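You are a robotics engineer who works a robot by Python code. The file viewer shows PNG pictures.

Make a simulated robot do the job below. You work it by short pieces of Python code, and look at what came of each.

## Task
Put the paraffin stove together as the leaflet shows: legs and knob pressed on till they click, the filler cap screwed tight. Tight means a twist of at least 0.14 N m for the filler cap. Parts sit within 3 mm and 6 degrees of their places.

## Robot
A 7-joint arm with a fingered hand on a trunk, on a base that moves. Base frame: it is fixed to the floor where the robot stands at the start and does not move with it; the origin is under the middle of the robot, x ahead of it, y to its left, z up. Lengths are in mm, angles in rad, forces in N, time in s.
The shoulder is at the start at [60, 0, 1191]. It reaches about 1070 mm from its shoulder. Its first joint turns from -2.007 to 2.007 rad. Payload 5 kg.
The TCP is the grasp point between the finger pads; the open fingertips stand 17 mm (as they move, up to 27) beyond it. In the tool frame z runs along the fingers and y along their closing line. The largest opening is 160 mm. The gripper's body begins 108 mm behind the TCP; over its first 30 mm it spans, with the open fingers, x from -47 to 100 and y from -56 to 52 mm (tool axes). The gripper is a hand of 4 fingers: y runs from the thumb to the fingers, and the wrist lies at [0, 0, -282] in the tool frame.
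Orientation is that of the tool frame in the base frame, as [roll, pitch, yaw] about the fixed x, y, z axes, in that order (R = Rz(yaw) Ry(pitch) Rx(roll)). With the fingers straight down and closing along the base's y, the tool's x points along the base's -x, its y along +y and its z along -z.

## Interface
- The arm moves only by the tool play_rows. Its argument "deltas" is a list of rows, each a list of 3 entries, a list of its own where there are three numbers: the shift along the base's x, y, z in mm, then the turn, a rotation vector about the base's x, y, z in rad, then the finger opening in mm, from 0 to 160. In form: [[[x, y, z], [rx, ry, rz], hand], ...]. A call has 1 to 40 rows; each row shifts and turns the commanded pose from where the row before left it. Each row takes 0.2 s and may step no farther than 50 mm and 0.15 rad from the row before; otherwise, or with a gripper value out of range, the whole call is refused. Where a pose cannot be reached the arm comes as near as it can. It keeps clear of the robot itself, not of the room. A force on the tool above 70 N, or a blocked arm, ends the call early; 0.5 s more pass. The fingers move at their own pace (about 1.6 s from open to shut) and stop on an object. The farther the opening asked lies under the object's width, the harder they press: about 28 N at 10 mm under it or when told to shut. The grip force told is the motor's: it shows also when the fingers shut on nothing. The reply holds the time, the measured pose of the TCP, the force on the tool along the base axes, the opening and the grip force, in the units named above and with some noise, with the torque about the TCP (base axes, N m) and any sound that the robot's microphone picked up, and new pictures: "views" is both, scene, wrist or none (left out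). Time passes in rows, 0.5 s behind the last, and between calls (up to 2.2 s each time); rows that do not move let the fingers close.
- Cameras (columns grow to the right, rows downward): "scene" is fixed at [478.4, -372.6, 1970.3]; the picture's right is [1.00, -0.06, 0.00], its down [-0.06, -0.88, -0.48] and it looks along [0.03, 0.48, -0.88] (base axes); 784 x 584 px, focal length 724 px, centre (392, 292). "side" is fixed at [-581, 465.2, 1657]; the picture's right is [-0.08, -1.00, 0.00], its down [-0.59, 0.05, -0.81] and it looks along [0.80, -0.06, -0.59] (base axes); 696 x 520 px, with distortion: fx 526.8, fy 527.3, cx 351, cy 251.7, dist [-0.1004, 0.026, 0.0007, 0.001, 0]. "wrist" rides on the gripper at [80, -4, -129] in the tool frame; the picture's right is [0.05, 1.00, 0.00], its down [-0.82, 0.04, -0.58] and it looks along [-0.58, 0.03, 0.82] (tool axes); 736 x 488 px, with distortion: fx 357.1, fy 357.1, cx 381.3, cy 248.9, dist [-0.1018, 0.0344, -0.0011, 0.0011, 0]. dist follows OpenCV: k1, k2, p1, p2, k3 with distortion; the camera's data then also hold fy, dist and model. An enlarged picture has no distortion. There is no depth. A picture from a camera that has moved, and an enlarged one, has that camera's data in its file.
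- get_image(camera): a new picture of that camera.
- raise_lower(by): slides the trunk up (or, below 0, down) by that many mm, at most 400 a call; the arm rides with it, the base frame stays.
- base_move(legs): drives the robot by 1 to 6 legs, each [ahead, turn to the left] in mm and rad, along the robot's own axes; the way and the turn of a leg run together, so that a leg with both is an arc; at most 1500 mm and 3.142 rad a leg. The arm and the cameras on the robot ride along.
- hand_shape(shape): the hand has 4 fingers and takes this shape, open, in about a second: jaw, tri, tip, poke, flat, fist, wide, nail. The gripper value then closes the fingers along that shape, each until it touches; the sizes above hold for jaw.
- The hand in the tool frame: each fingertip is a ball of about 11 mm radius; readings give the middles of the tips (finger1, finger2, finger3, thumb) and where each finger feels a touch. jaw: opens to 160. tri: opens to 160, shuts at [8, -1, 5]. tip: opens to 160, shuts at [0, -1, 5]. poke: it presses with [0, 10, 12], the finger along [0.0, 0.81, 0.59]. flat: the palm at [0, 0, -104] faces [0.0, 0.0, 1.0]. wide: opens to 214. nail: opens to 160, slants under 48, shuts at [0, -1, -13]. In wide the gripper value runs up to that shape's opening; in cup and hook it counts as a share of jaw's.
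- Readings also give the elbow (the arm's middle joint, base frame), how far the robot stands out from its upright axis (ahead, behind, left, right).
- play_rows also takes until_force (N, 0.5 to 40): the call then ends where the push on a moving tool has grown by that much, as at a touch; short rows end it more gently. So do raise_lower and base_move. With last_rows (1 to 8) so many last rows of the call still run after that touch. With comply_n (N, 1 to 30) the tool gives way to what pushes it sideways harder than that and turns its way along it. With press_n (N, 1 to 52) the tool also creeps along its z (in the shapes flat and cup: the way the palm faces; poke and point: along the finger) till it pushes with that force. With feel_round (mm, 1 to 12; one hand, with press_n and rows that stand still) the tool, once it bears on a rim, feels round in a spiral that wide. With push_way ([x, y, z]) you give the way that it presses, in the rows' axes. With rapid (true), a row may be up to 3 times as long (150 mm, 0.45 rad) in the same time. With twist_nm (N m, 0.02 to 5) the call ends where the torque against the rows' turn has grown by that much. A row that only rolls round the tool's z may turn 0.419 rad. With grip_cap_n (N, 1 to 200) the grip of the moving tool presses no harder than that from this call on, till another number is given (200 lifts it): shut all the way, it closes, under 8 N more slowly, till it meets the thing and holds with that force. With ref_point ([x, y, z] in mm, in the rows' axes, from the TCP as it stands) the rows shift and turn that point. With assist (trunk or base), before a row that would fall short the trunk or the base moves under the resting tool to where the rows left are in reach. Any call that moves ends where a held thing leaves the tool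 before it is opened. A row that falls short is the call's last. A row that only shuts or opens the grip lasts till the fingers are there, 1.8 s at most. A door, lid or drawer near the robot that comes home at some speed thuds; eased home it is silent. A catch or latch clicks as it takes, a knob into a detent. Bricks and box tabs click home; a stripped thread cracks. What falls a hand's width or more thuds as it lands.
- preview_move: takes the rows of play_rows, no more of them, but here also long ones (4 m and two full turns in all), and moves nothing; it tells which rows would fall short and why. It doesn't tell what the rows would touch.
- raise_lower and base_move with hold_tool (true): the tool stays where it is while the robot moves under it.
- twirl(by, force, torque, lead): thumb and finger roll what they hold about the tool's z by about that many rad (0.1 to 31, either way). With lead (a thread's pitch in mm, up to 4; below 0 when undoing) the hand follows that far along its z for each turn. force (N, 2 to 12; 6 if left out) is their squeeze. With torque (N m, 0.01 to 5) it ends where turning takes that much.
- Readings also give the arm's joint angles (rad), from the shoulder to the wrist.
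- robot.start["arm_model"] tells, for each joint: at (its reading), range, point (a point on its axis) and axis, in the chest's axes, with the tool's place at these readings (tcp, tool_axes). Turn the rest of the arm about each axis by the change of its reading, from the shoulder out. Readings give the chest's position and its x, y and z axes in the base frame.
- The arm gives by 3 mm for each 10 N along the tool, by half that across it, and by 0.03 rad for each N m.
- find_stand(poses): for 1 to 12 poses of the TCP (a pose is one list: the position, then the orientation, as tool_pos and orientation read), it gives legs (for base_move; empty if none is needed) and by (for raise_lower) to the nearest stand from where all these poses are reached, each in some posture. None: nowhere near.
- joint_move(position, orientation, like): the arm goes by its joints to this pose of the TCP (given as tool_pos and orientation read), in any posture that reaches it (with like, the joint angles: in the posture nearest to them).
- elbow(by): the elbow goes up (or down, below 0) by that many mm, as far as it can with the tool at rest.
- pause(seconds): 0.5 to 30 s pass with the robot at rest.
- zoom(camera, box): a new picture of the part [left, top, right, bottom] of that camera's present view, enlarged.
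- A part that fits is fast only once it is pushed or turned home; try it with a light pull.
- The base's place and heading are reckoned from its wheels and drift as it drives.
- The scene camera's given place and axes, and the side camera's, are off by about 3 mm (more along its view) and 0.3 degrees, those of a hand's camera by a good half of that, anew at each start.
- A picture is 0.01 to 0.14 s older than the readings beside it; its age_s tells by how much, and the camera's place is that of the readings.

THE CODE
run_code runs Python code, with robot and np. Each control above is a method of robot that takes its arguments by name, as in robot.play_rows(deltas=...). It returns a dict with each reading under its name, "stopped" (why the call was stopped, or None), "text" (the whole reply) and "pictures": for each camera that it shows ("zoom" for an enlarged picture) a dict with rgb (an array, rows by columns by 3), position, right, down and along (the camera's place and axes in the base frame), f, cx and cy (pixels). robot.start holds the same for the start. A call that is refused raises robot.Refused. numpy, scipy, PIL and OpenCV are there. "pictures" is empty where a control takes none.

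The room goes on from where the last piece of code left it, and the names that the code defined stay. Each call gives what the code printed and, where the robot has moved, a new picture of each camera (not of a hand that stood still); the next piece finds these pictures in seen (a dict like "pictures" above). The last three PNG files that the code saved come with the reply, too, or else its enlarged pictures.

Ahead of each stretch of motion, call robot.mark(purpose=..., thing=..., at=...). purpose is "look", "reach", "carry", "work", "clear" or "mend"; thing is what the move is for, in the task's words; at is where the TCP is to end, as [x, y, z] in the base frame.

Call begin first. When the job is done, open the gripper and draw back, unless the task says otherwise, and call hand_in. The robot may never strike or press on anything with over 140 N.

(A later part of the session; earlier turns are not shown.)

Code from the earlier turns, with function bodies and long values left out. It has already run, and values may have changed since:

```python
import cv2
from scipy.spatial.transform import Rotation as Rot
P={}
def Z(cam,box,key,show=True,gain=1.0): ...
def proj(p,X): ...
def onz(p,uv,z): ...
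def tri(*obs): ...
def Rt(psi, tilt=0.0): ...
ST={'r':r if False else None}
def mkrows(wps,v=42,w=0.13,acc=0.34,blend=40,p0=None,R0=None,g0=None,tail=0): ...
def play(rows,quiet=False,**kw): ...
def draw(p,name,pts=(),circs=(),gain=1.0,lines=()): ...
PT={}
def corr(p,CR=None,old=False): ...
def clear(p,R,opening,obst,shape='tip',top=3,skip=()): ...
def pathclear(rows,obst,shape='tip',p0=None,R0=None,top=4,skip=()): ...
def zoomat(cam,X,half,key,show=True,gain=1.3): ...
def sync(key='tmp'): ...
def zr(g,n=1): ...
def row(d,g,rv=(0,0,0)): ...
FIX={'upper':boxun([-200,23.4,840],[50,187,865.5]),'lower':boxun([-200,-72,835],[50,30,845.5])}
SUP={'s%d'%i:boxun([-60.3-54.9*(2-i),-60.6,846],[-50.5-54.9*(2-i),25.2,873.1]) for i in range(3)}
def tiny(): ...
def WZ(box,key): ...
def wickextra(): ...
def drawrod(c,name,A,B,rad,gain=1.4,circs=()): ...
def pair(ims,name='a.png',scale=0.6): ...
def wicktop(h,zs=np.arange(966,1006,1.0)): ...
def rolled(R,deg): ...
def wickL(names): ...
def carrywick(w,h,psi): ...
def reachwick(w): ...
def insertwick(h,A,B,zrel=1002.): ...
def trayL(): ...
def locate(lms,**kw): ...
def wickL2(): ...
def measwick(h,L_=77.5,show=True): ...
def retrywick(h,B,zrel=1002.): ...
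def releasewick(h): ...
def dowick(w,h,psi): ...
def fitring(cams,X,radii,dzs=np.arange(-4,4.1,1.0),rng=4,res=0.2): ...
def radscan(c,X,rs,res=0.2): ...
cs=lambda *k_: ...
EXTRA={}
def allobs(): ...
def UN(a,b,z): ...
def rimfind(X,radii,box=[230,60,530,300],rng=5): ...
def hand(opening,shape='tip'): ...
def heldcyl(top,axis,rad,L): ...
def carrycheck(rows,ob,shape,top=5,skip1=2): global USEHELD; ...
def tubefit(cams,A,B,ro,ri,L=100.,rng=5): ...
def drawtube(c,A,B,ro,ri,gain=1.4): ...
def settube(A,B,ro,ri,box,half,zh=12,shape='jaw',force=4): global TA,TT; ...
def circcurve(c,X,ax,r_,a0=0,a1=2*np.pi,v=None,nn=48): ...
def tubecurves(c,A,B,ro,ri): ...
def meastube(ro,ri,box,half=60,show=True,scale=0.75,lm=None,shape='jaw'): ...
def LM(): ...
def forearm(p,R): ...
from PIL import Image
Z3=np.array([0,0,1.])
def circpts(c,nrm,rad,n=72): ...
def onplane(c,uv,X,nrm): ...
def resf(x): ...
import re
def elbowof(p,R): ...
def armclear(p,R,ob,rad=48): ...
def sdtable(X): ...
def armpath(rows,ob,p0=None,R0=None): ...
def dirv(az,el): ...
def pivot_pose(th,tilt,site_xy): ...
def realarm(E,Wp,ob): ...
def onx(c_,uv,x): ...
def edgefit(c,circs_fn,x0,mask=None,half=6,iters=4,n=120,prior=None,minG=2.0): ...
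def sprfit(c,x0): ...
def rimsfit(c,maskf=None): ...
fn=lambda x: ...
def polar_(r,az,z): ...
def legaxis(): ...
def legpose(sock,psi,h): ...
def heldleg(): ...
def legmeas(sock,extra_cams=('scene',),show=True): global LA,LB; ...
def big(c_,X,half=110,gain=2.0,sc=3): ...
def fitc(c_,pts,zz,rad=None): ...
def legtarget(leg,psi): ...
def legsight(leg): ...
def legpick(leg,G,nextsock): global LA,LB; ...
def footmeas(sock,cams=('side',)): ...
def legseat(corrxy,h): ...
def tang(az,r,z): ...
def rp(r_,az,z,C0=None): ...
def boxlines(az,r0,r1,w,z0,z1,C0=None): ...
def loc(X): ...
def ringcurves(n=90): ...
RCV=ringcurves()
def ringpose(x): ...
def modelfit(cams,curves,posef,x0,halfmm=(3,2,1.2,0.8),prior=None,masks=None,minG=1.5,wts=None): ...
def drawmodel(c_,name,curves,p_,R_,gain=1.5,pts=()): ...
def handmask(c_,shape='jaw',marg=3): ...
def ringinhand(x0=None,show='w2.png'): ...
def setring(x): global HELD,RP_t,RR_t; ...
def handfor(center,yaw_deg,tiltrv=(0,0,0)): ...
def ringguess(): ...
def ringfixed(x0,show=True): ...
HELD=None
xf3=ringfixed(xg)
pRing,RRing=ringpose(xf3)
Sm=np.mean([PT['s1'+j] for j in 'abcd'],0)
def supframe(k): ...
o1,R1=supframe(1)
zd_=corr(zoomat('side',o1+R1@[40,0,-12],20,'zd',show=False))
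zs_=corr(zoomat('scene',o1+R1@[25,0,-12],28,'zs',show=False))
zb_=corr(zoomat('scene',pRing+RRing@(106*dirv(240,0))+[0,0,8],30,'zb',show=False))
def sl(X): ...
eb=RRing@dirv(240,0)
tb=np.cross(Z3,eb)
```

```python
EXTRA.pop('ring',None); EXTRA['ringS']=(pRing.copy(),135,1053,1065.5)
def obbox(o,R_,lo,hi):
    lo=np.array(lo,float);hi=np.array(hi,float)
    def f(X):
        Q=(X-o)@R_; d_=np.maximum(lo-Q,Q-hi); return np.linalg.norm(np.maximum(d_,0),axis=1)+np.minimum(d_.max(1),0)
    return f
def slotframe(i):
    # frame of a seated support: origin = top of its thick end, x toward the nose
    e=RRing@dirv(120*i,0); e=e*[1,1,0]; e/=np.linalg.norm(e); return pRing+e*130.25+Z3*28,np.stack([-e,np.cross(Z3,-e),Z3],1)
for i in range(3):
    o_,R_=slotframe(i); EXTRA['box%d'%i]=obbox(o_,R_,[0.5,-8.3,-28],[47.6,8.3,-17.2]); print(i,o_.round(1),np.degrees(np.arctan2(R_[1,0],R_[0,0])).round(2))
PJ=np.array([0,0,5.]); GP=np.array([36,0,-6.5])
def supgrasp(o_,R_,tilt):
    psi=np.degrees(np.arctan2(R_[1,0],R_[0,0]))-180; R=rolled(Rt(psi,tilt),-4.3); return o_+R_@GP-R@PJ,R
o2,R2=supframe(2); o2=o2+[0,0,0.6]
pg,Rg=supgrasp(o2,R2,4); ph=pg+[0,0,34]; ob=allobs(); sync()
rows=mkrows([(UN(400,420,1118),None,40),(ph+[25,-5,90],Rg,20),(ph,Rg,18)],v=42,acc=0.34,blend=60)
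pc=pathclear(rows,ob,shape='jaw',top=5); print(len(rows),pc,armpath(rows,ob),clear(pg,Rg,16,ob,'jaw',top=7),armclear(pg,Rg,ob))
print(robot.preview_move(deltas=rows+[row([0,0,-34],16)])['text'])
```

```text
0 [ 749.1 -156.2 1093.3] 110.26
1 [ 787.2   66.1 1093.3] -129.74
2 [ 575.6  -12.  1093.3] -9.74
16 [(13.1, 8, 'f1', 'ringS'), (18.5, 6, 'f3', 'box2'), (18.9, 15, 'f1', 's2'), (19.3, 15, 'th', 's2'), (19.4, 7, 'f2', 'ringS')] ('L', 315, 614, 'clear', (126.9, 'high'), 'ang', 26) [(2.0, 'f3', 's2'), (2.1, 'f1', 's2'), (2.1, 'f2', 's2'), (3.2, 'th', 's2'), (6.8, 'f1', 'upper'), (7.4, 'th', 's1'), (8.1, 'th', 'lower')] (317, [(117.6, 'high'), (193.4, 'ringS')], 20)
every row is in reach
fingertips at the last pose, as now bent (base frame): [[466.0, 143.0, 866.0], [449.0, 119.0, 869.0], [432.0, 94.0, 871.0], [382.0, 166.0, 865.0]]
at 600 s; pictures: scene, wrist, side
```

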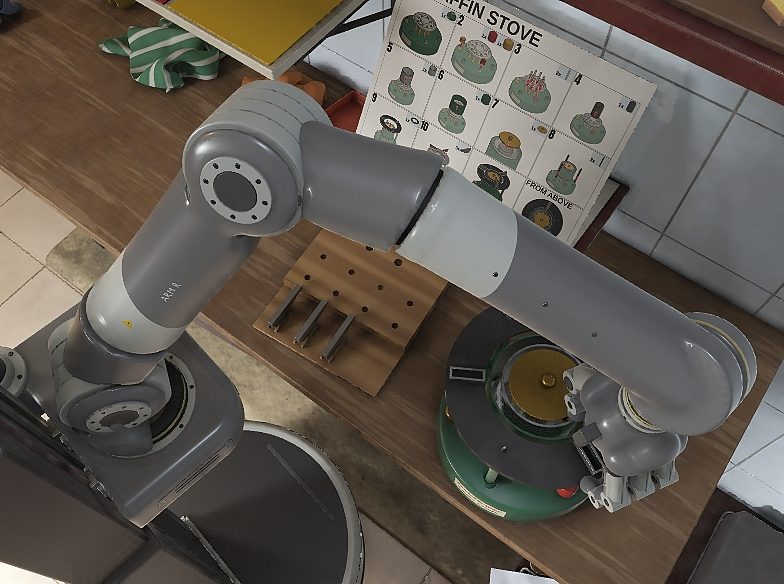

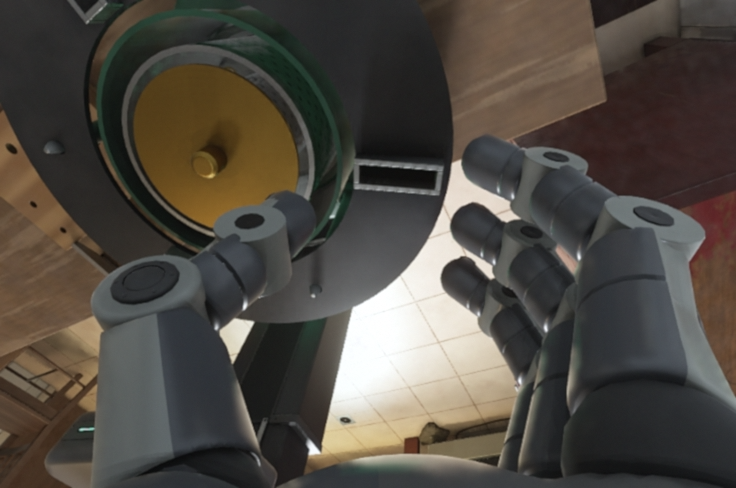

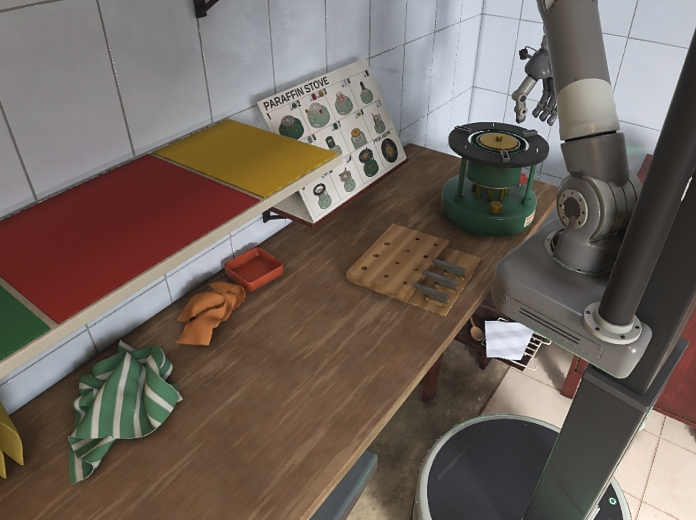

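```python
rows=mkrows([(UN(350,410,1122),None,36),(ph+[15,-3,90],Rg,20),(ph,Rg,18)],v=42,acc=0.34,blend=55)
pc=pathclear(rows,ob,shape='jaw',top=4); print(len(rows),pc,armpath(rows,ob)); assert pc[0][0]>15
robot.mark(purpose='reach',thing='pan support',at=[float(v) for v in pg])
r=play(rows,grip_cap_n=14); print(r['elbow'])
def supcurves():
    def seg(a,b,n): return np.array([np.array(a,float)+(np.array(b,float)-np.array(a,float))*s for s in np.linspace(0.06,0.94,n)])
    return {'bt':np.concatenate([seg((0,-5,0),(85.6,-5,0),24),seg((85.6,-5,0),(85.6,5,0),6),seg((85.6,5,0),(0,5,0),24),seg((0,5,0),(0,-5,0),6)])}
SCV=supcurves()
def yawof(R_): return np.arctan2(R_[1,0],R_[0,0])
locate(trayL(),shape='jaw')
c=WZ([270,60,500,330],'w11')
drawmodel(c,'w2.png',SCV,o2,R2,gain=1.4)
```

```text
17 [(18.9, 16, 'f1', 's2'), (19.3, 16, 'th', 's2'), (20.7, 16, 'f2', 's2'), (22.6, 16, 'f3', 's2')] ('L', 315, 614, 'clear', (126.9, 'high'), 'ang', 26)
t 603.4 pos [415.1, 141.2, 904.2] psi -124.7 z [ 0.02 -0.1  -0.99] F [0.1, 0.3, -0.4] M [0.0, -0.03, 0.0] w 17.5 ff 0.1 stop None
    fingertips: [[29.3, 17.0, 4.6], [1.3, 17.9, 4.8], [-29.6, 17.3, 4.4], [-0.8, -16.2, 2.6]]
    joint angles: [-0.326, 0.325, -0.34, 2.524, -0.061, 0.414, 1.162]
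    joints allow a turn about the tool's z of: [3.665, -5.061]
    stops so far: 1
[262.9, 100.4, 1544.2]
locate [ 1.12  0.55 -0.77  0.26 -0.39  0.68] [('holew5', 0.88, 0.13), ('holew6', 0.93, 0.09), ('holew7', 0.97, 0.1)]
at 603 s; pictures: scene, wrist, side, t.png, w2.png
```

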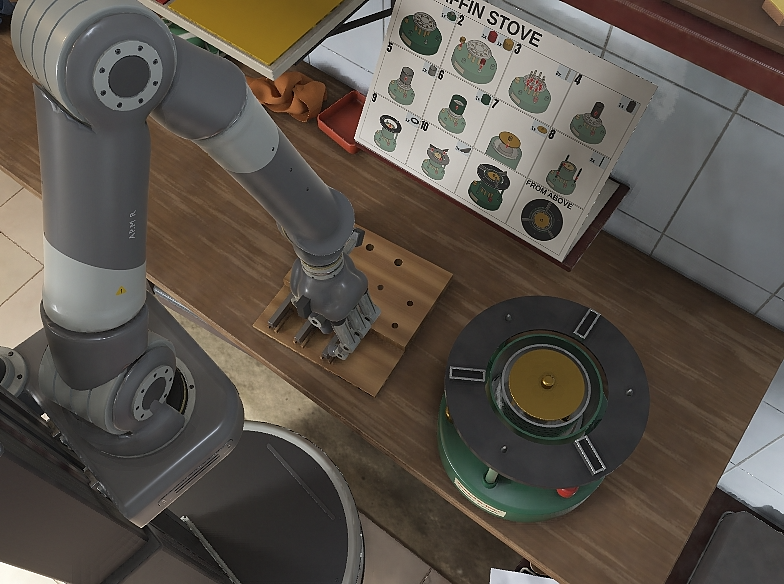

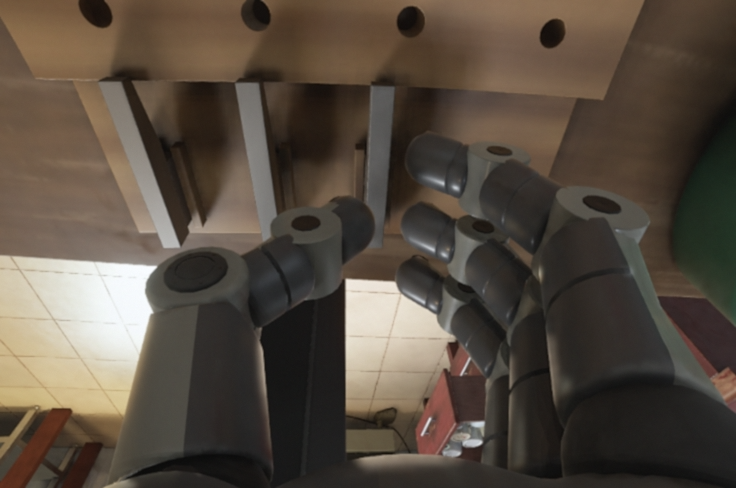

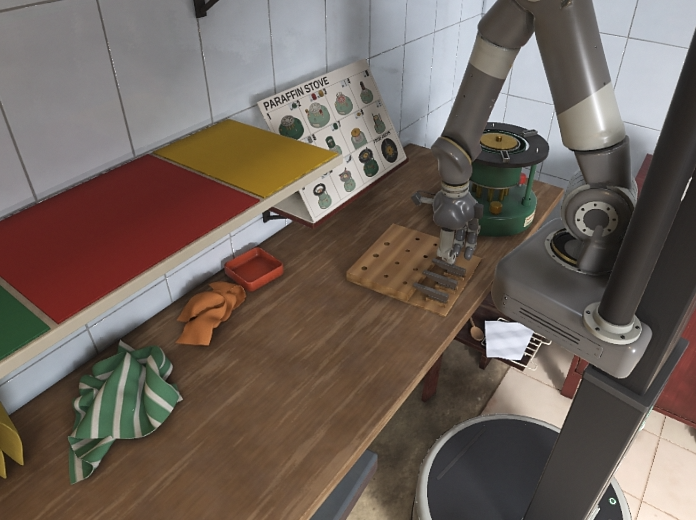

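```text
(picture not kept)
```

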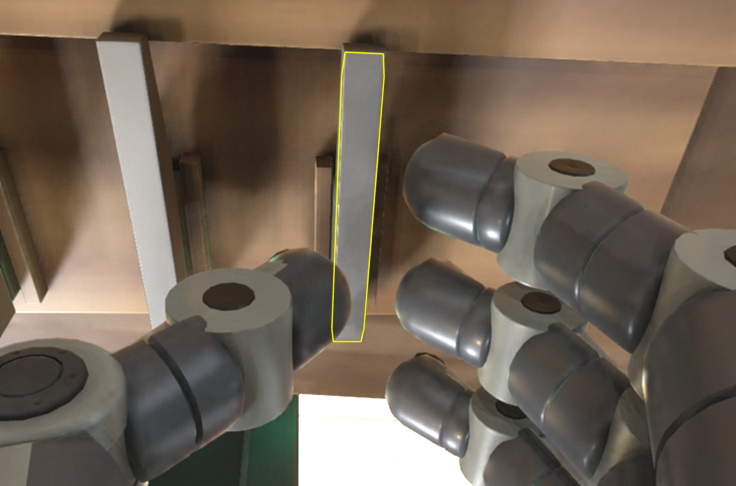

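```python
def boxcurves():
    def seg(a,b,n): return np.array([np.array(a,float)+(np.array(b,float)-np.array(a,float))*s for s in np.linspace(0.08,0.92,n)])
    def rect(x0,x1,w,z,n=14,m=5): return np.concatenate([seg((x0,-w,z),(x1,-w,z),n),seg((x1,-w,z),(x1,w,z),m),seg((x1,w,z),(x0,w,z),n),seg((x0,w,z),(x0,-w,z),m)])
    # in the frame of a seated support
    return {'bo':rect(0.45,47.55,8.33,-17.2),'bi':rect(3.45,44.55,5.33,-17.2)}
BCV=boxcurves()
SLOT={}
for i in range(3):
    o_,R_=slotframe(i); mid=o_+R_@[24,0,-17]
    zs_=corr(zoomat('scene',mid,30,'zs',show=False)); cams=[zs_]
    posef=lambda x:(np.array([x[0],x[1],o_[2]]),Rot.from_euler('z',x[2]/50).as_matrix())
    x,e_,cnt=modelfit(cams,BCV,posef,[o_[0],o_[1],yawof(R_)*50],halfmm=(2,1.2,0.7),minG=1.0); p_,Rb=posef(x)
    print(i,(R_.T@(p_+Rb@[24,0,0]-o_-R_@[24,0,0])).round(2),np.degrees(yawof(Rb)-yawof(R_)).round(2),e_,cnt); SLOT[i]=(p_,Rb)
    drawmodel(zs_,'abc'[i]+'.png',BCV,p_,Rb)
tiny()
dd=pg-ST['p']; rv=Rot.from_matrix(Rg@ST['R'].T).as_rotvec(); print(dd,rv)
r=play([row([dd[0]/2,dd[1]/2,-4],22,rv/2),row([dd[0]/2,dd[1]/2,-5],22,rv/2)]+zr(22,1))
ims=[np.array(Image.open(n+'.png').resize((392,292))) for n in 'abc']; tiny(); Image.fromarray(np.concatenate(ims,1)).save('a.png')
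locate(trayL(),shape='jaw'); print(R2.T@(ST['p']+ST['R']@PJ-o2))
```

```text
0 [ 0.5  -0.34  0.  ] 0.09 0.16 {(0, 'bo'): 37, (0, 'bi'): 38}
1 [-0.23 -0.09  0.  ] 0.36 0.09 {(0, 'bo'): 26, (0, 'bi'): 38}
2 [0.08 0.41 0.  ] 0.11 0.1 {(0, 'bo'): 38, (0, 'bi'): 38}
[ -0.41   0.77 -32.04] [-0.    0.   -0.01]
t 604.4 pos [414.8, 143.6, 897.5] psi -125.0 z [ 0.01 -0.1  -0.99] F [-0.7, 0.2, 0.2] M [-0.02, -0.04, -0.02] w 22.5 ff 0.0 stop None
    fingertips: [[30.0, 22.5, 5.4], [0.3, 21.7, 6.3], [-29.8, 21.5, 6.9], [-0.2, -24.4, 3.8]]
    joint angles: [-0.307, 0.353, -0.321, 2.519, -0.033, 0.394, 1.154]
    joints allow a turn about the tool's z of: [3.491, -5.061]
    stops so far: 1
locate [ 0.47  0.5  -0.87  0.05 -0.46  0.67] [('holew4', 0.82, 0.14), ('holew5', 0.92, 0.21), ('holew6', 0.93, 0.1), ('holew7', 0.97, 0.18)]
[36.28  0.47 17.05]
at 604 s; pictures: scene, wrist, side, c.png, a.png, t.png
```

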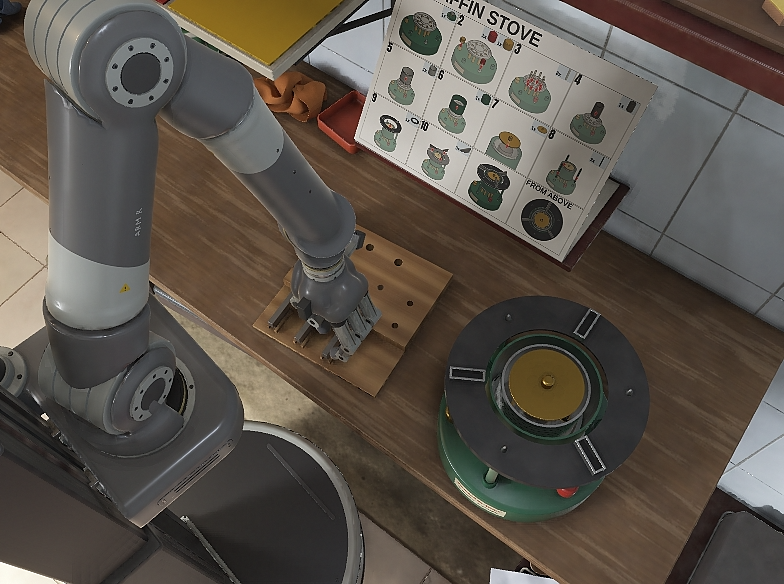

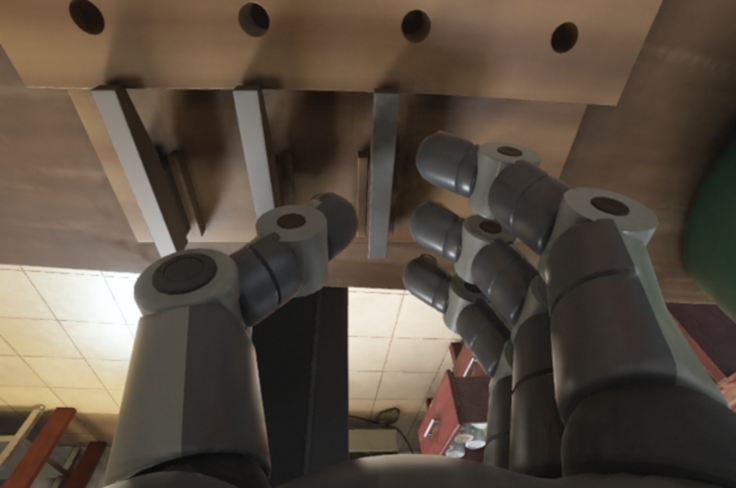

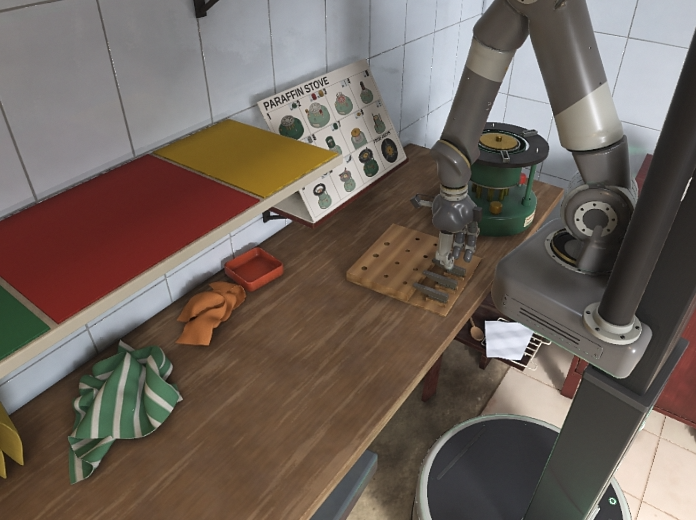

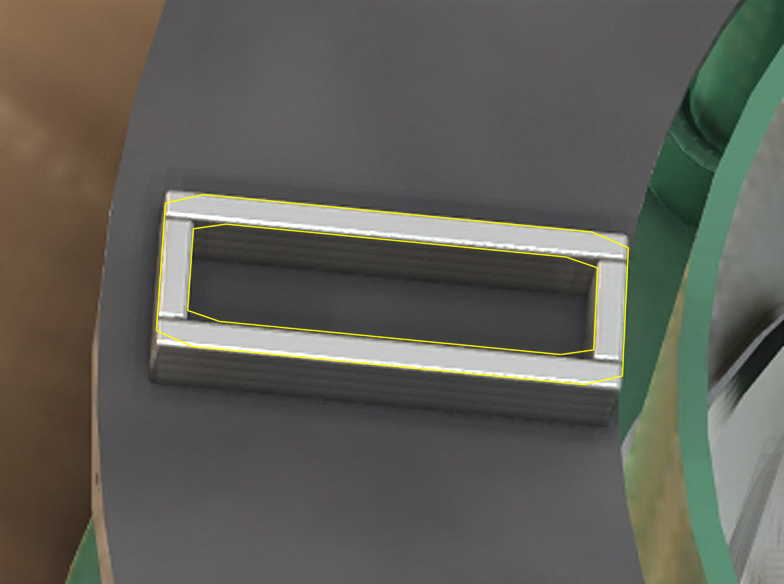

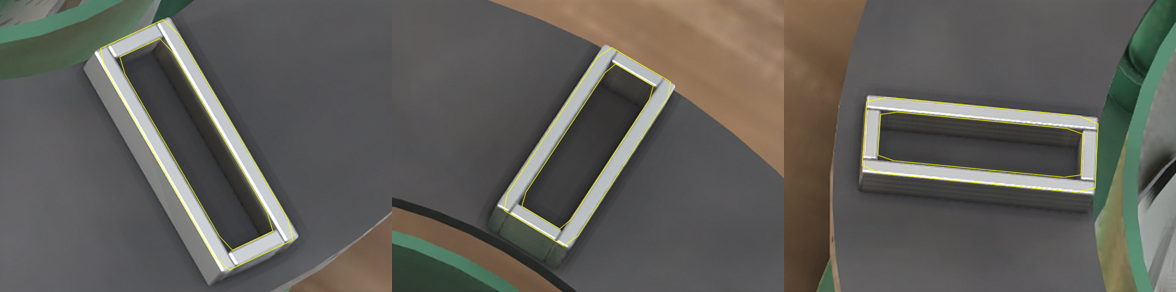

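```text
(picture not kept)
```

```python
dd=pg+R2@[0,-0.4,0]-ST['p']
r=play([row([dd[0],dd[1],-7],22),row([0,0,-8],22),row([0,0,(dd[2]+15)*0.65],22),row([0,0,(dd[2]+15)*0.35],22)],until_force=3)
def tipsin(o_,R_):
    ft=np.array(eval(re.search(r'fingertips: (.*)',ST['r']['text']).group(1))); return ((ST['p']+ft@ST['R'].T-o_)@R_).round(1)
locate(trayL(),shape='jaw'); print(R2.T@(ST['p']+ST['R']@PJ-o2),tipsin(o2,R2).tolist())
c=WZ([270,60,500,330],'w11'); drawmodel(c,'w2.png',SCV,o2,R2,gain=1.4)
```

```text
t 605.9 pos [416.1, 142.2, 874.0] psi -125.0 z [ 0.02 -0.1  -0.99] F [-0.2, 0.3, -0.3] M [0.01, -0.01, -0.01] w 22.3 ff 0.1 stop None
    fingertips: [[30.0, 22.5, 5.4], [0.3, 21.7, 6.3], [-29.8, 21.5, 6.9], [-0.2, -24.4, 3.8]]
    joint angles: [-0.264, 0.428, -0.279, 2.512, 0.023, 0.314, 1.143]
    joints allow a turn about the tool's z of: [3.316, -5.236]
    stops so far: 1
locate [-0.54  0.37 -0.86 -0.15 -0.27  0.36] [('holew4', 0.97, 0.16), ('holew5', 0.92, 0.18), ('holew6', 0.92, 0.16), ('holew7', 0.97, 0.15)]
[36.39 -1.55 -5.77] [[66.4, -24.0, -6.7], [36.7, -23.3, -5.6], [6.6, -23.1, -4.0], [36.2, 22.9, -6.3]]
at 606 s; pictures: scene, wrist, side, t.png, w2.png
```

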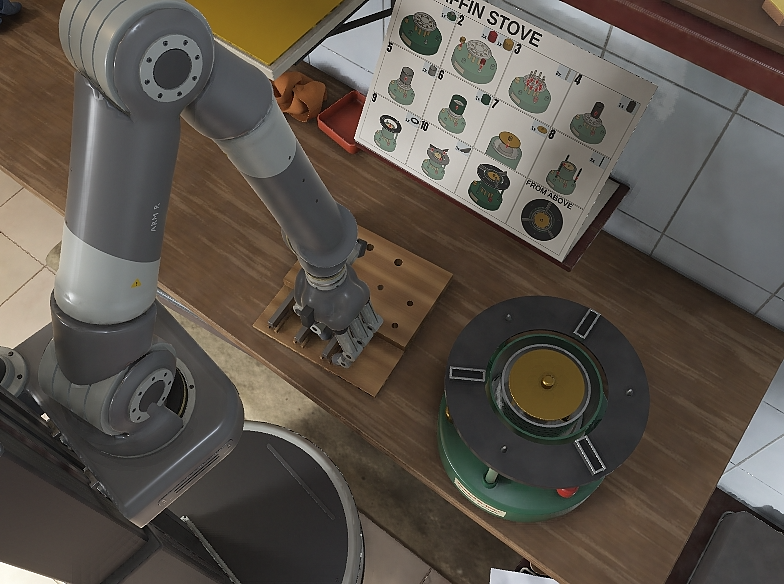

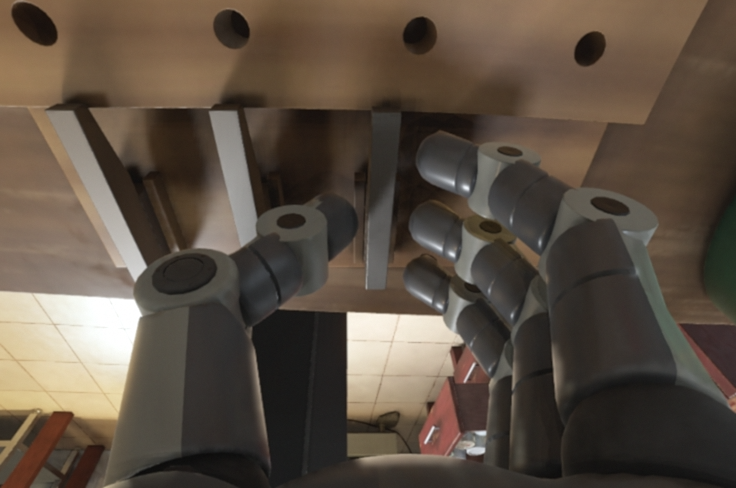

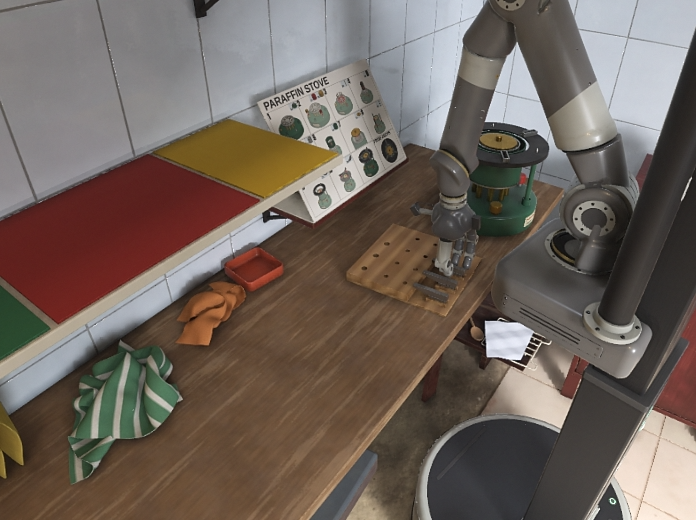

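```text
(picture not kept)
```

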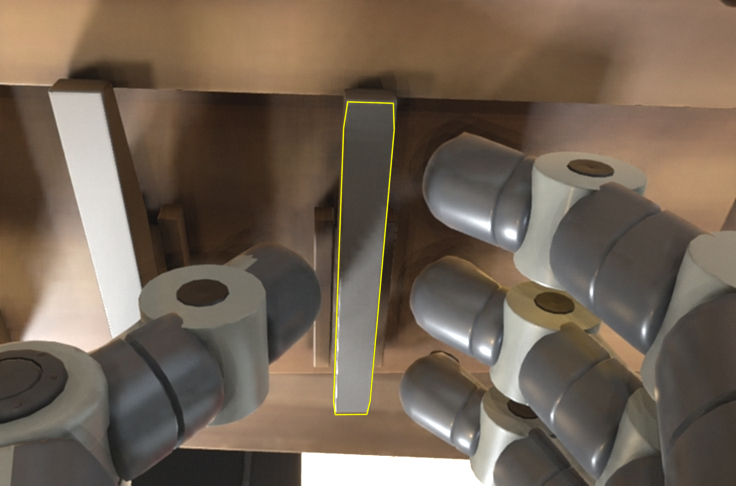

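```python
r=play([row(R2@[0,1.1,-0.6],18)]+zr(0,2),grip_cap_n=12)
sync(); p0=ST['p'].copy()
robot.mark(purpose='carry',thing='pan support',at=[float(v) for v in supgrasp(*SLOT[0],4)[0]])
r=play(mkrows([(p0+[0,0,30],None,0)],v=10,acc=0.4,tail=1),until_force=8)
locate(trayL(),shape='jaw')
og=o2+[0,0,ST['p'][2]-p0[2]]
c=WZ([270,60,500,330],'w11'); drawmodel(c,'a.png',SCV,og,R2,gain=1.4)
zd_=corr(zoomat('side',og+R2@[35,0,-14],22,'zd',show=False)); drawmodel(zd_,'b.png',SCV,og,R2,gain=1.7)
zs_=corr(zoomat('scene',og+R2@[25,0,-14],28,'zs',show=False)); drawmodel(zs_,'c.png',SCV,og,R2,gain=2.0)
```

```text
t 607.5 pos [416.2, 143.3, 872.9] psi -125.0 z [ 0.02 -0.1  -0.99] F [0.6, -0.6, 0.2] M [-0.04, -0.01, 0.01] w 7.1 ff 11.6 stop None
    mean force: [0.98, -0.48, 0.74]
    fingertips: [[30.1, 13.3, 6.5], [-0.6, 12.7, 6.5], [-30.6, 12.3, 7.2], [0.5, -16.0, 4.5]]
    touch: [[30.0, 3.7, 6.2], [0.3, 3.6, 5.7], [-29.9, 2.8, 5.9], [0.1, -6.0, 4.3]]
    joint angles: [-0.267, 0.431, -0.278, 2.512, 0.026, 0.311, 1.147]
    joints allow a turn about the tool's z of: [3.316, -5.236]
    stops so far: 1
t 609.3 pos [415.5, 142.2, 903.3] psi -125.2 z [ 0.02 -0.1  -0.99] F [-0.3, 0.4, -0.5] M [-0.03, -0.02, 0.0] w 7.1 ff 12.1 stop None
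    fingertips: [[30.1, 13.3, 6.5], [-0.6, 12.7, 6.5], [-29.9, 12.5, 5.8], [0.5, -16.0, 4.5]]
    touch: [[30.2, 3.2, 5.6], [-0.3, 4.2, 4.5], [-30.4, 3.0, 5.7], [0.3, -6.5, 4.7]]
    joint angles: [-0.321, 0.335, -0.335, 2.52, -0.042, 0.412, 1.152]
    joints allow a turn about the tool's z of: [3.665, -5.061]
    stops so far: 1
locate [ 0.95  1.63 -0.34  0.52 -0.3   1.65] [('holew5', 0.92, 0.24), ('holew6', 0.95, 0.11), ('holew7', 0.97, 0.2)]
at 609 s; pictures: scene, wrist, side, a.png, b.png, c.png
```

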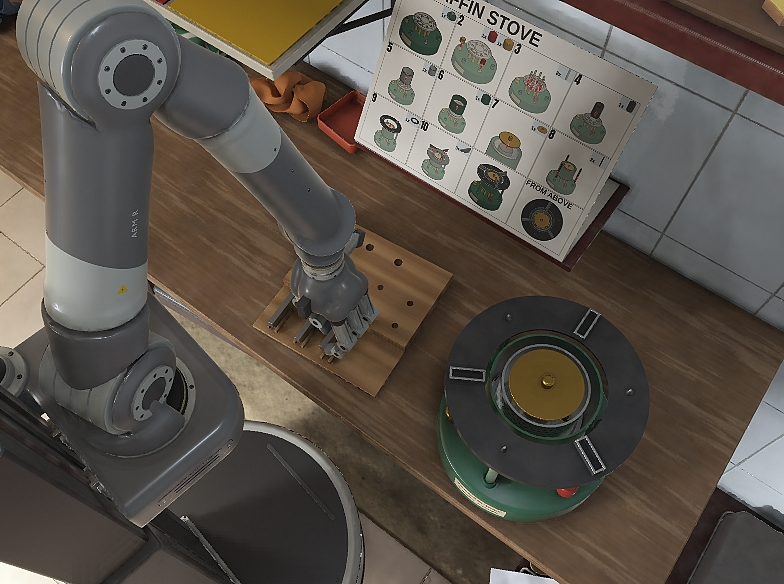

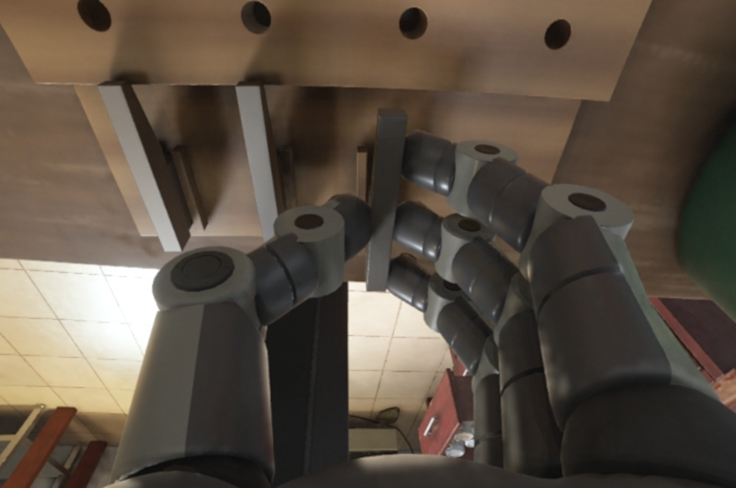

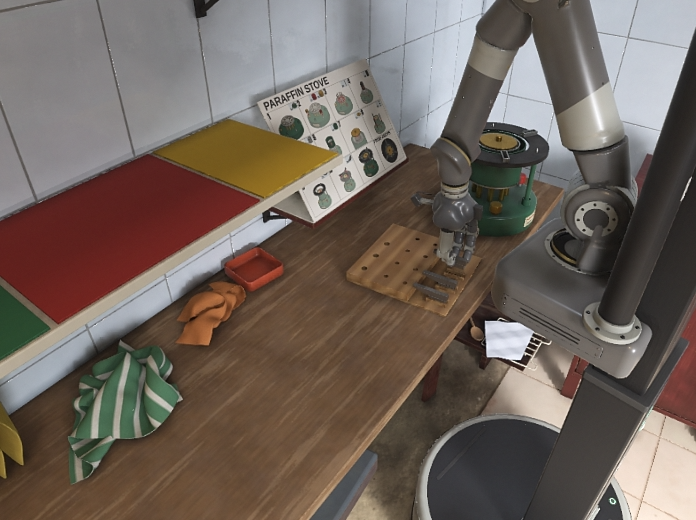

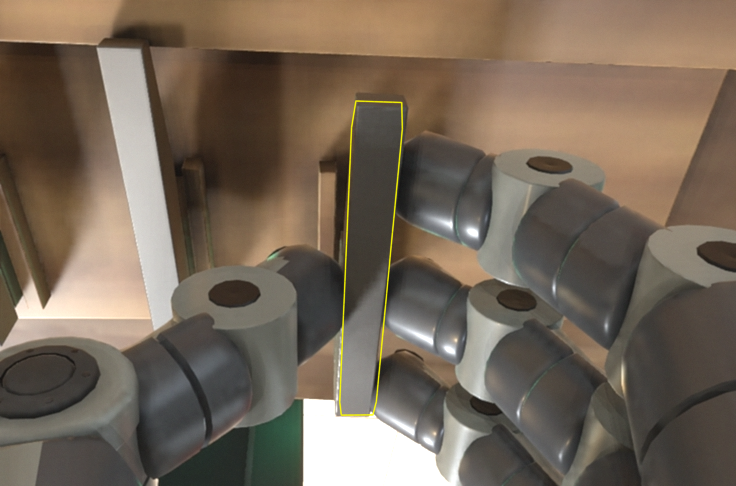

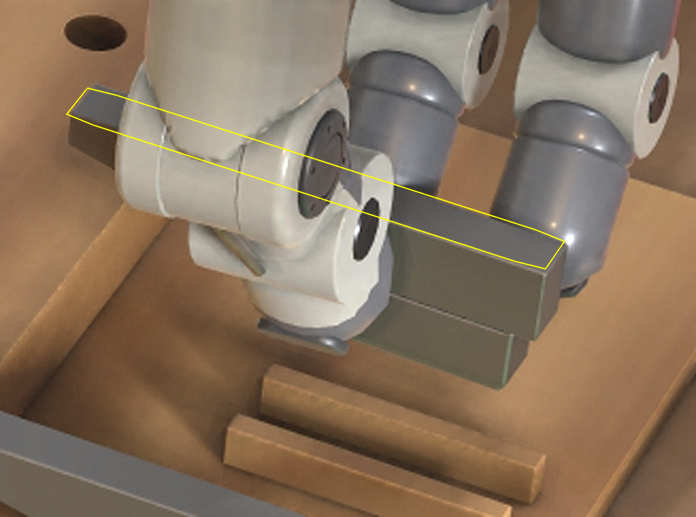

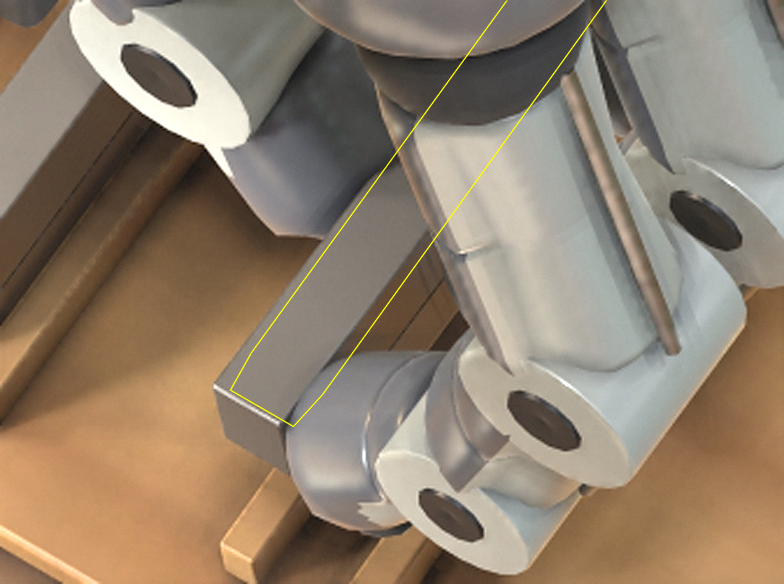

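```python
def seg(a,b,step=2.0):
    a=np.array(a,float);b=np.array(b,float);L=np.linalg.norm(b-a);n=max(4,int(L/step)); m=min(0.25,1.2/L); return np.array([a+(b-a)*s for s in np.linspace(m,1-m,n)])
def supwire():
    E={}
    for sg in (1,-1):
        y=5*sg; pr=[(0,0),(85.6,0),(85.6,-7),(55,-14),(44,-14)]
        for i in range(4): E['bs%d%d'%(i,sg)]=seg((pr[i][0],y,pr[i][1]),(pr[i+1][0],y,pr[i+1][1]))
        E['bs4%d'%sg]=seg((0,y,0),(0,y,-14)); E['bs5%d'%sg]=seg((0,y,-14),(44,y,-14))
        ft=[(4,-14),(4,-28),(44,-28),(44,-14)]
        for i in range(3): E['bf%d%d'%(i,sg)]=seg((ft[i][0],y,ft[i][1]),(ft[i+1][0],y,ft[i+1][1]))
    for i,(x_,z_) in enumerate(((0,0),(85.6,0),(85.6,-7),(0,-14),(4,-28),(44,-28))): E['bc%d'%i]=seg((x_,-5,z_),(x_,5,z_))
    return E
SW=supwire()
def boxwire():
    E={}
    for nm,(x0,x1,w) in {'o':(0.45,47.55,8.33),'i':(3.45,44.55,5.33)}.items():
        cs4=[(x0,-w),(x1,-w),(x1,w),(x0,w),(x0,-w)]
        for i in range(4): E['b%s%d'%(nm,i)]=seg((*cs4[i],-17.2),(*cs4[i+1],-17.2))
        if nm=='o':
            for i in range(4): E['bv%d'%i]=seg((*cs4[i],-17.2),(*cs4[i],-28)); E['bl%d'%i]=seg((*cs4[i],-28),(*cs4[i+1],-28))
    return E
BW=boxwire()
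def insup(Q,m=0.25):
    body=(Q[:,0]>m)&(Q[:,0]<85.6-m)&(np.abs(Q[:,1])<5-m)&(Q[:,2]<-m)&(Q[:,2]>-14+m+np.maximum(0,(Q[:,0]-55)*7/30.6))
    foot=(Q[:,0]>4+m)&(Q[:,0]<44-m)&(np.abs(Q[:,1])<5-m)&(Q[:,2]<-10)&(Q[:,2]>-28+m); return body|foot
def inbox(Q,m=0.25):
    o=(Q[:,0]>0.45+m)&(Q[:,0]<47.55-m)&(np.abs(Q[:,1])<8.33-m)&(Q[:,2]<-17.2-m)&(Q[:,2]>-29)
    i=(Q[:,0]>3.45-m)&(Q[:,0]<44.55+m)&(np.abs(Q[:,1])<5.33+m); return o&~i
SS=np.concatenate([np.arange(0.3,12,0.3),np.arange(12,110,0.8)])
def vismask(c_,sup=None,box=None,marg=1.5,grow=0.0):
    hm=handmask(c_,marg=marg); o=np.array(c_['position'])
    def m(nm,X,uv):
        d_=o-X; d_/=np.linalg.norm(d_); Q=X+SS[:,None]*d_
        if sup is not None and insup((Q-sup[0])@sup[1],0.25-grow).any(): return False
        if box is not None and inbox((Q-box[0])@box[1]).any(): return False
        return hm(nm,X,uv)
    return m
def handmask(c_,shape='jaw',marg=3):
    S_=np.concatenate(list(hand(ST['w'],shape).values())); S_=S_[np.hypot(S_[:,0]-85,S_[:,2]+130)>30] if c_['cam']=='wrist' else S_
    Wd=ST['p']+S_[:,:3]@ST['R'].T; o=np.array(c_['position']); V=Wd-o; rr=S_[:,3]+marg
    def m(nm,X,uv):
        d_=X-o; L=np.linalg.norm(d_); d_=d_/L; al=V@d_; pe=np.sqrt(np.maximum((V*V).sum(1)-al*al,0)); return not np.any((pe<rr)&(al>0)&(al<L))
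    return m
def drawwire(c_,items,gain=1.6):
    im=np.clip(c_['rgb']*gain,0,255).astype(np.uint8).copy()
    for W_,(p_,R_),m,col in items:
        for nm,Q in W_.items():
            X=p_+Q@R_.T; uv=proj(c_,X)
            for i in range(len(Q)):
                if m(nm,X[i],uv[i]): cv2.circle(im,(int(round((uv[i,0]-0.5)*16)),int(round((uv[i,1]-0.5)*16))),20,col,-1,cv2.LINE_AA,4)
    return im
def suppose(R0):
    cen=np.array([24,0,-14.])
    def f(x): R_=R0@Rot.from_rotvec(x[3:]).as_matrix(); return x[:3]-R_@cen,R_
    return f,cen
def supfit(cams,o_,R_,box=None,wts=None,halfmm=(2.5,1.6,1.0,0.7)):
    f,cen=suppose(R_); x=np.array([*(o_+R_@cen),0,0,0])
    for hs in (halfmm[:2],halfmm[2:]):
        ms=[vismask(c_,sup=f(x),box=box,marg=-0.5 if c_['cam']=='wrist' else 1.5) for c_ in cams]
        x,e_,cnt=modelfit(cams,SW,f,x,masks=ms,halfmm=hs,minG=0.8,wts=wts,prior=lambda x:x[3:]*8)
    return f(x),e_,[sum(v for k,v in cnt.items() if k[0]==i) for i in range(len(cams))]
cams=[c,zd_,zs_]
(os_,Rs_),e_,n_=supfit(cams,og+R2@[0,0.8,0],R2); print(R2.T@(os_-og),np.degrees(Rot.from_matrix(R2.T@Rs_).as_rotvec()),e_,n_)
for c_,nm in zip(cams,'abc'): Image.fromarray(drawwire(c_,[(SW,(os_,Rs_),vismask(c_,sup=(os_,Rs_),marg=0),(0,255,255))])).save(nm+'.png')
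```

```text
[-0.74  1.49  0.15] [-0.99 -0.06 -1.53] 0.09 [135, 84, 48]
at 609 s; pictures: a.png, b.png, c.png
```

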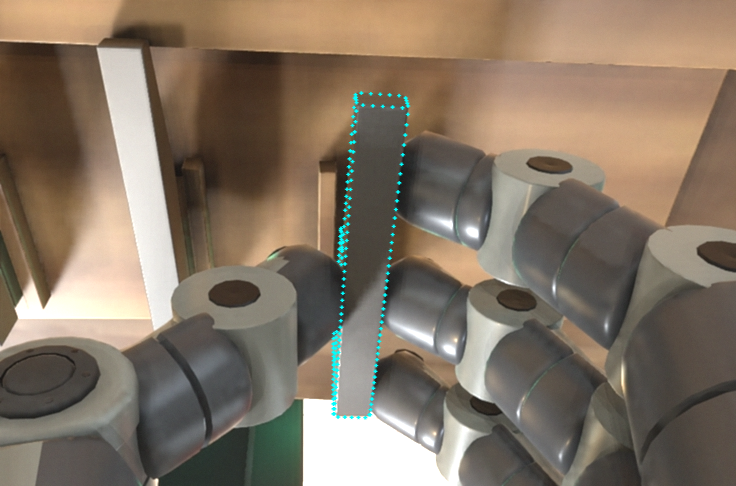

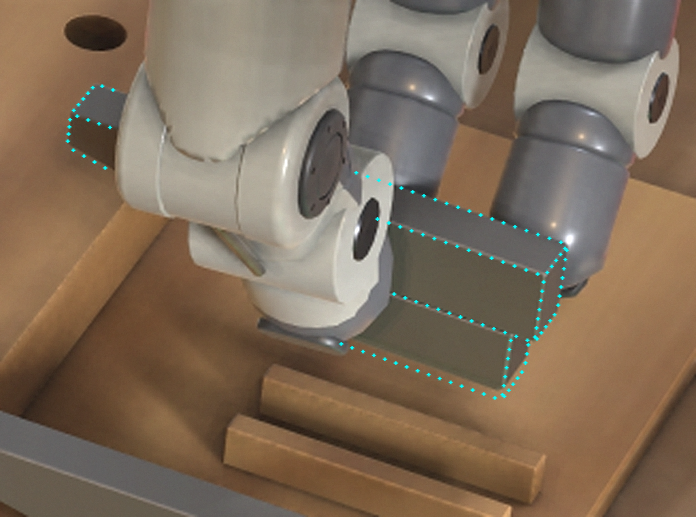

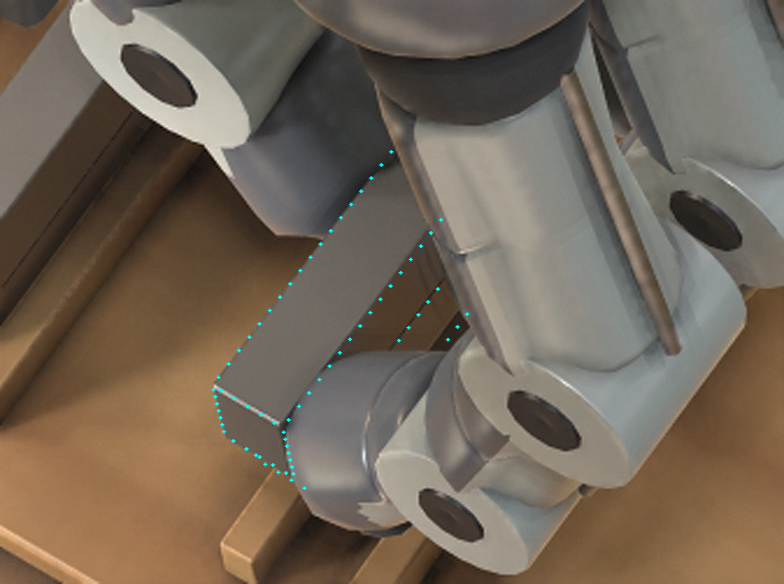

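```python
for sg in (1,-1):
    y=5*sg; ft=[(4,-14),(4,-25.9),(44,-25.9),(44,-14)]
    for i in range(3): SW['bf%d%d'%(i,sg)]=seg((ft[i][0],y,ft[i][1]),(ft[i+1][0],y,ft[i+1][1]))
SW['bc4']=seg((4,-5,-25.9),(4,5,-25.9)); SW['bc5']=seg((44,-5,-25.9),(44,5,-25.9))
def insup(Q,m=0.25):
    body=(Q[:,0]>m)&(Q[:,0]<85.6-m)&(np.abs(Q[:,1])<5-m)&(Q[:,2]<-m)&(Q[:,2]>-14+m+np.maximum(0,(Q[:,0]-55)*7/30.6))
    foot=(Q[:,0]>4+m)&(Q[:,0]<44-m)&(np.abs(Q[:,1])<5-m)&(Q[:,2]<-10)&(Q[:,2]>-25.9+m); return body|foot
(os_,Rs_),e_,n_=supfit(cams,os_,Rs_); print(R2.T@(os_-og),np.degrees(Rot.from_matrix(R2.T@Rs_).as_rotvec()),e_,n_)
def setsup(o_,R_):
    global SP_t,SR_t,HELD
    SP_t=ST['R'].T@(o_-ST['p']); SR_t=ST['R'].T@R_
    pts=[(x_,0,-5) for x_ in np.linspace(5,81,14)]+[(x_,0,z_) for x_ in np.linspace(9,39,6) for z_ in (-14,-23)]
    HELD=np.array([list(SP_t+SR_t@np.array(q,float))+[5] for q in pts])
def handsup(o_,R_): R=R_@SR_t.T; return o_-R@SP_t,R
setsup(os_,Rs_); SUP.pop('s2'); ob=allobs()
oT,RT=SLOT[0]; pe,Re=handsup(oT+[0,0,10.8+5],RT); p0=ST['p'].copy()
Rmid=Rot.from_rotvec(0.6*Rot.from_matrix(Re@ST['R'].T).as_rotvec()).as_matrix()@ST['R']
rows=mkrows([(p0+[20,0,90],None,0),(UN(345,375,1132),Rmid,0),(pe+[-15,10,34],Re,0),(pe,Re,0)],v=40,acc=0.3,blend=55)
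USEHELD=True; pc=pathclear([[a,b,8] for a,b,_ in rows],ob,shape='jaw',top=8); USEHELD=False; print(len(rows),pc,armpath(rows,ob))
```

```text
[-0.73  1.48  0.1 ] [-0.64 -0.11 -1.55] 0.09 [138, 99, 44]
18 [(5.0, 17, 'held', 'box0'), (14.7, 17, 'th', 'box0'), (15.6, 17, 'held', 'ringS'), (16.0, 17, 'f2', 'box0'), (18.3, 17, 'f3', 'box0'), (20.7, 17, 'f1', 'box0'), (23.8, 17, 'held', 'casingS'), (24.4, 0, 'f1', 'upper')] ('L', 316, 582, 'clear', (127.1, 'high'), 'ang', 26)
at 609 s; pictures: none, as the robot has not moved
```

```python
r=play(rows)
def movecam(c_,pA,RA,pB,RB):
    # the camera as it must stand if what it saw at pose A is really at pose B
    T=RB@RA.T; q=dict(c_); q['position']=pB+T@(np.array(c_['position'])-pA)
    for k in ('right','down','along'): q[k]=T@np.array(c_[k])
    return q
STC={k:v for k,v in RCV.items() if k[0]!='h'}
a_=np.linspace(0,2*np.pi,90,endpoint=False)
def slotmeas(i,use=('scene','side'),show=True):
    oT,RT=SLOT[i]; sync('wfull'); cw=corr(P['wfull'])
    sup=(ST['p']+ST['R']@SP_t,ST['R']@SR_t)
    # hand pose against the ring
    vm=vismask(cw,sup=sup,marg=3,grow=1.5)
    x,e_,cnt=modelfit([cw],STC,ringpose,xf3,masks=[vm],halfmm=(4,2.5,1.2,0.8),prior=lambda x:(x[3:]-xf3[3:])*60); pA,RA=ringpose(x)
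    print('ring seen off by',(pA-pRing).round(2),np.degrees(x[3:]-xf3[3:]).round(2),e_,sum(cnt.values()))
    T=RRing@RA.T; ST['p']=pRing+T@(ST['p']-pA); ST['R']=T@ST['R']
    sup=(ST['p']+ST['R']@SP_t,ST['R']@SR_t)
    cams=[movecam(WZ([290,90,480,330],'w11'),pA,RA,pRing,RRing)]+[corr(zoomat(cam,oT+RT@[28,0,-8],{'scene':40,'side':20}[cam],'z'+cam,show=False)) for cam in use]
    for k,c_ in enumerate(cams):
        e1,e2,e3=np.array(c_['right']),np.array(c_['down']),np.array(c_['along'])
        f=(lambda x:(oT+e1*x[0]+e2*x[1]+e3*x[2],RT@Rot.from_euler('z',x[3]/50).as_matrix()))
        vm=vismask(c_,sup=sup,box=(oT,RT),marg=0.5 if k==0 else 2,grow=0.6)
        x,e_,cnt=modelfit([c_],BW,f,[0,0,0,0],masks=[vm],halfmm=(1.8,1.2,0.7),minG=1.0,prior=lambda x:x*np.array([0.1,0.1,0.5 if k==0 else 5,1.0 if k==0 else 5]))
        print(' box in',c_['cam'],x.round(2),e_,sum(cnt.values())); cams[k]=movecam(c_,*f(x),oT,RT)
        if k==0: pA,RA=f(x); T=RT@RA.T; ST['p']=oT+T@(ST['p']-pA); ST['R']=T@ST['R']; sup=(ST['p']+ST['R']@SP_t,ST['R']@SR_t)
    def rel(s):
        return (RT.T@(s[0]+s[1]@[24,0,-28]-oT-RT@[24,0,-17.2])).round(2),np.degrees(Rot.from_matrix(RT.T@s[1]).as_rotvec()).round(2)
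    print('by hand pose: sole - slot mouth',*rel(sup))
    sup,e_,n_=supfit(cams,*sup,box=(oT,RT),halfmm=(1.8,1.3,1.0,0.7)); print('by fit:       sole - slot mouth',*rel(sup),e_,n_)
    tiny()
    if show:
        ims=[drawwire(c_,[(SW,sup,vismask(c_,sup=sup,box=(oT,RT),marg=0),(0,255,255)),(BW,(oT,RT),vismask(c_,sup=sup,box=(oT,RT),marg=0),(255,255,0))]) for c_ in cams]
        for im,nm in zip(ims,'abc'): Image.fromarray(im).save(nm+'.png')
    return sup,rel(sup)
sup,(dt,dr)=slotmeas(0)
```

```text
t 613.3 pos [736.9, -122.8, 1108.7] psi -68.0 z [ 0.08 -0.04 -1.  ] F [-1.0, 0.2, -1.1] M [0.0, 0.0, -0.03] w 7.1 ff 11.6 stop None
    fingertips: [[30.1, 13.3, 6.5], [-0.6, 12.7, 6.5], [-29.9, 12.5, 5.8], [0.5, -16.0, 4.5]]
    touch: [[30.4, 6.1, 6.5], [-0.8, 4.3, 5.1], [-30.5, 2.2, 5.5], [0.3, -5.6, 4.4]]
    joint angles: [0.265, 0.478, -0.757, 1.672, 0.012, 1.225, -1.136]
    joints allow a turn about the tool's z of: [5.585, -2.094]
    stops so far: 1
ring seen off by [-1.5   2.3   0.32] [-1.64 -1.42  0.19] 0.12 48
 box in wrist [-1.09  0.02 -0.14  0.05] 0.06 33
 box in scene [-0.17 -0.26  0.   -0.  ] 0.07 38
 box in side [0.48 0.09 0.   0.  ] 0.12 107
by hand pose: sole - slot mouth [-2.65 -1.    1.18] [ 0.59 -2.18 -0.23]
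by fit:       sole - slot mouth [-2.31 -1.07  2.84] [ 1.84  0.16 -0.65] 0.14 [77, 21, 92]
at 613 s; pictures: scene, wrist, side, a.png, b.png, c.png
```

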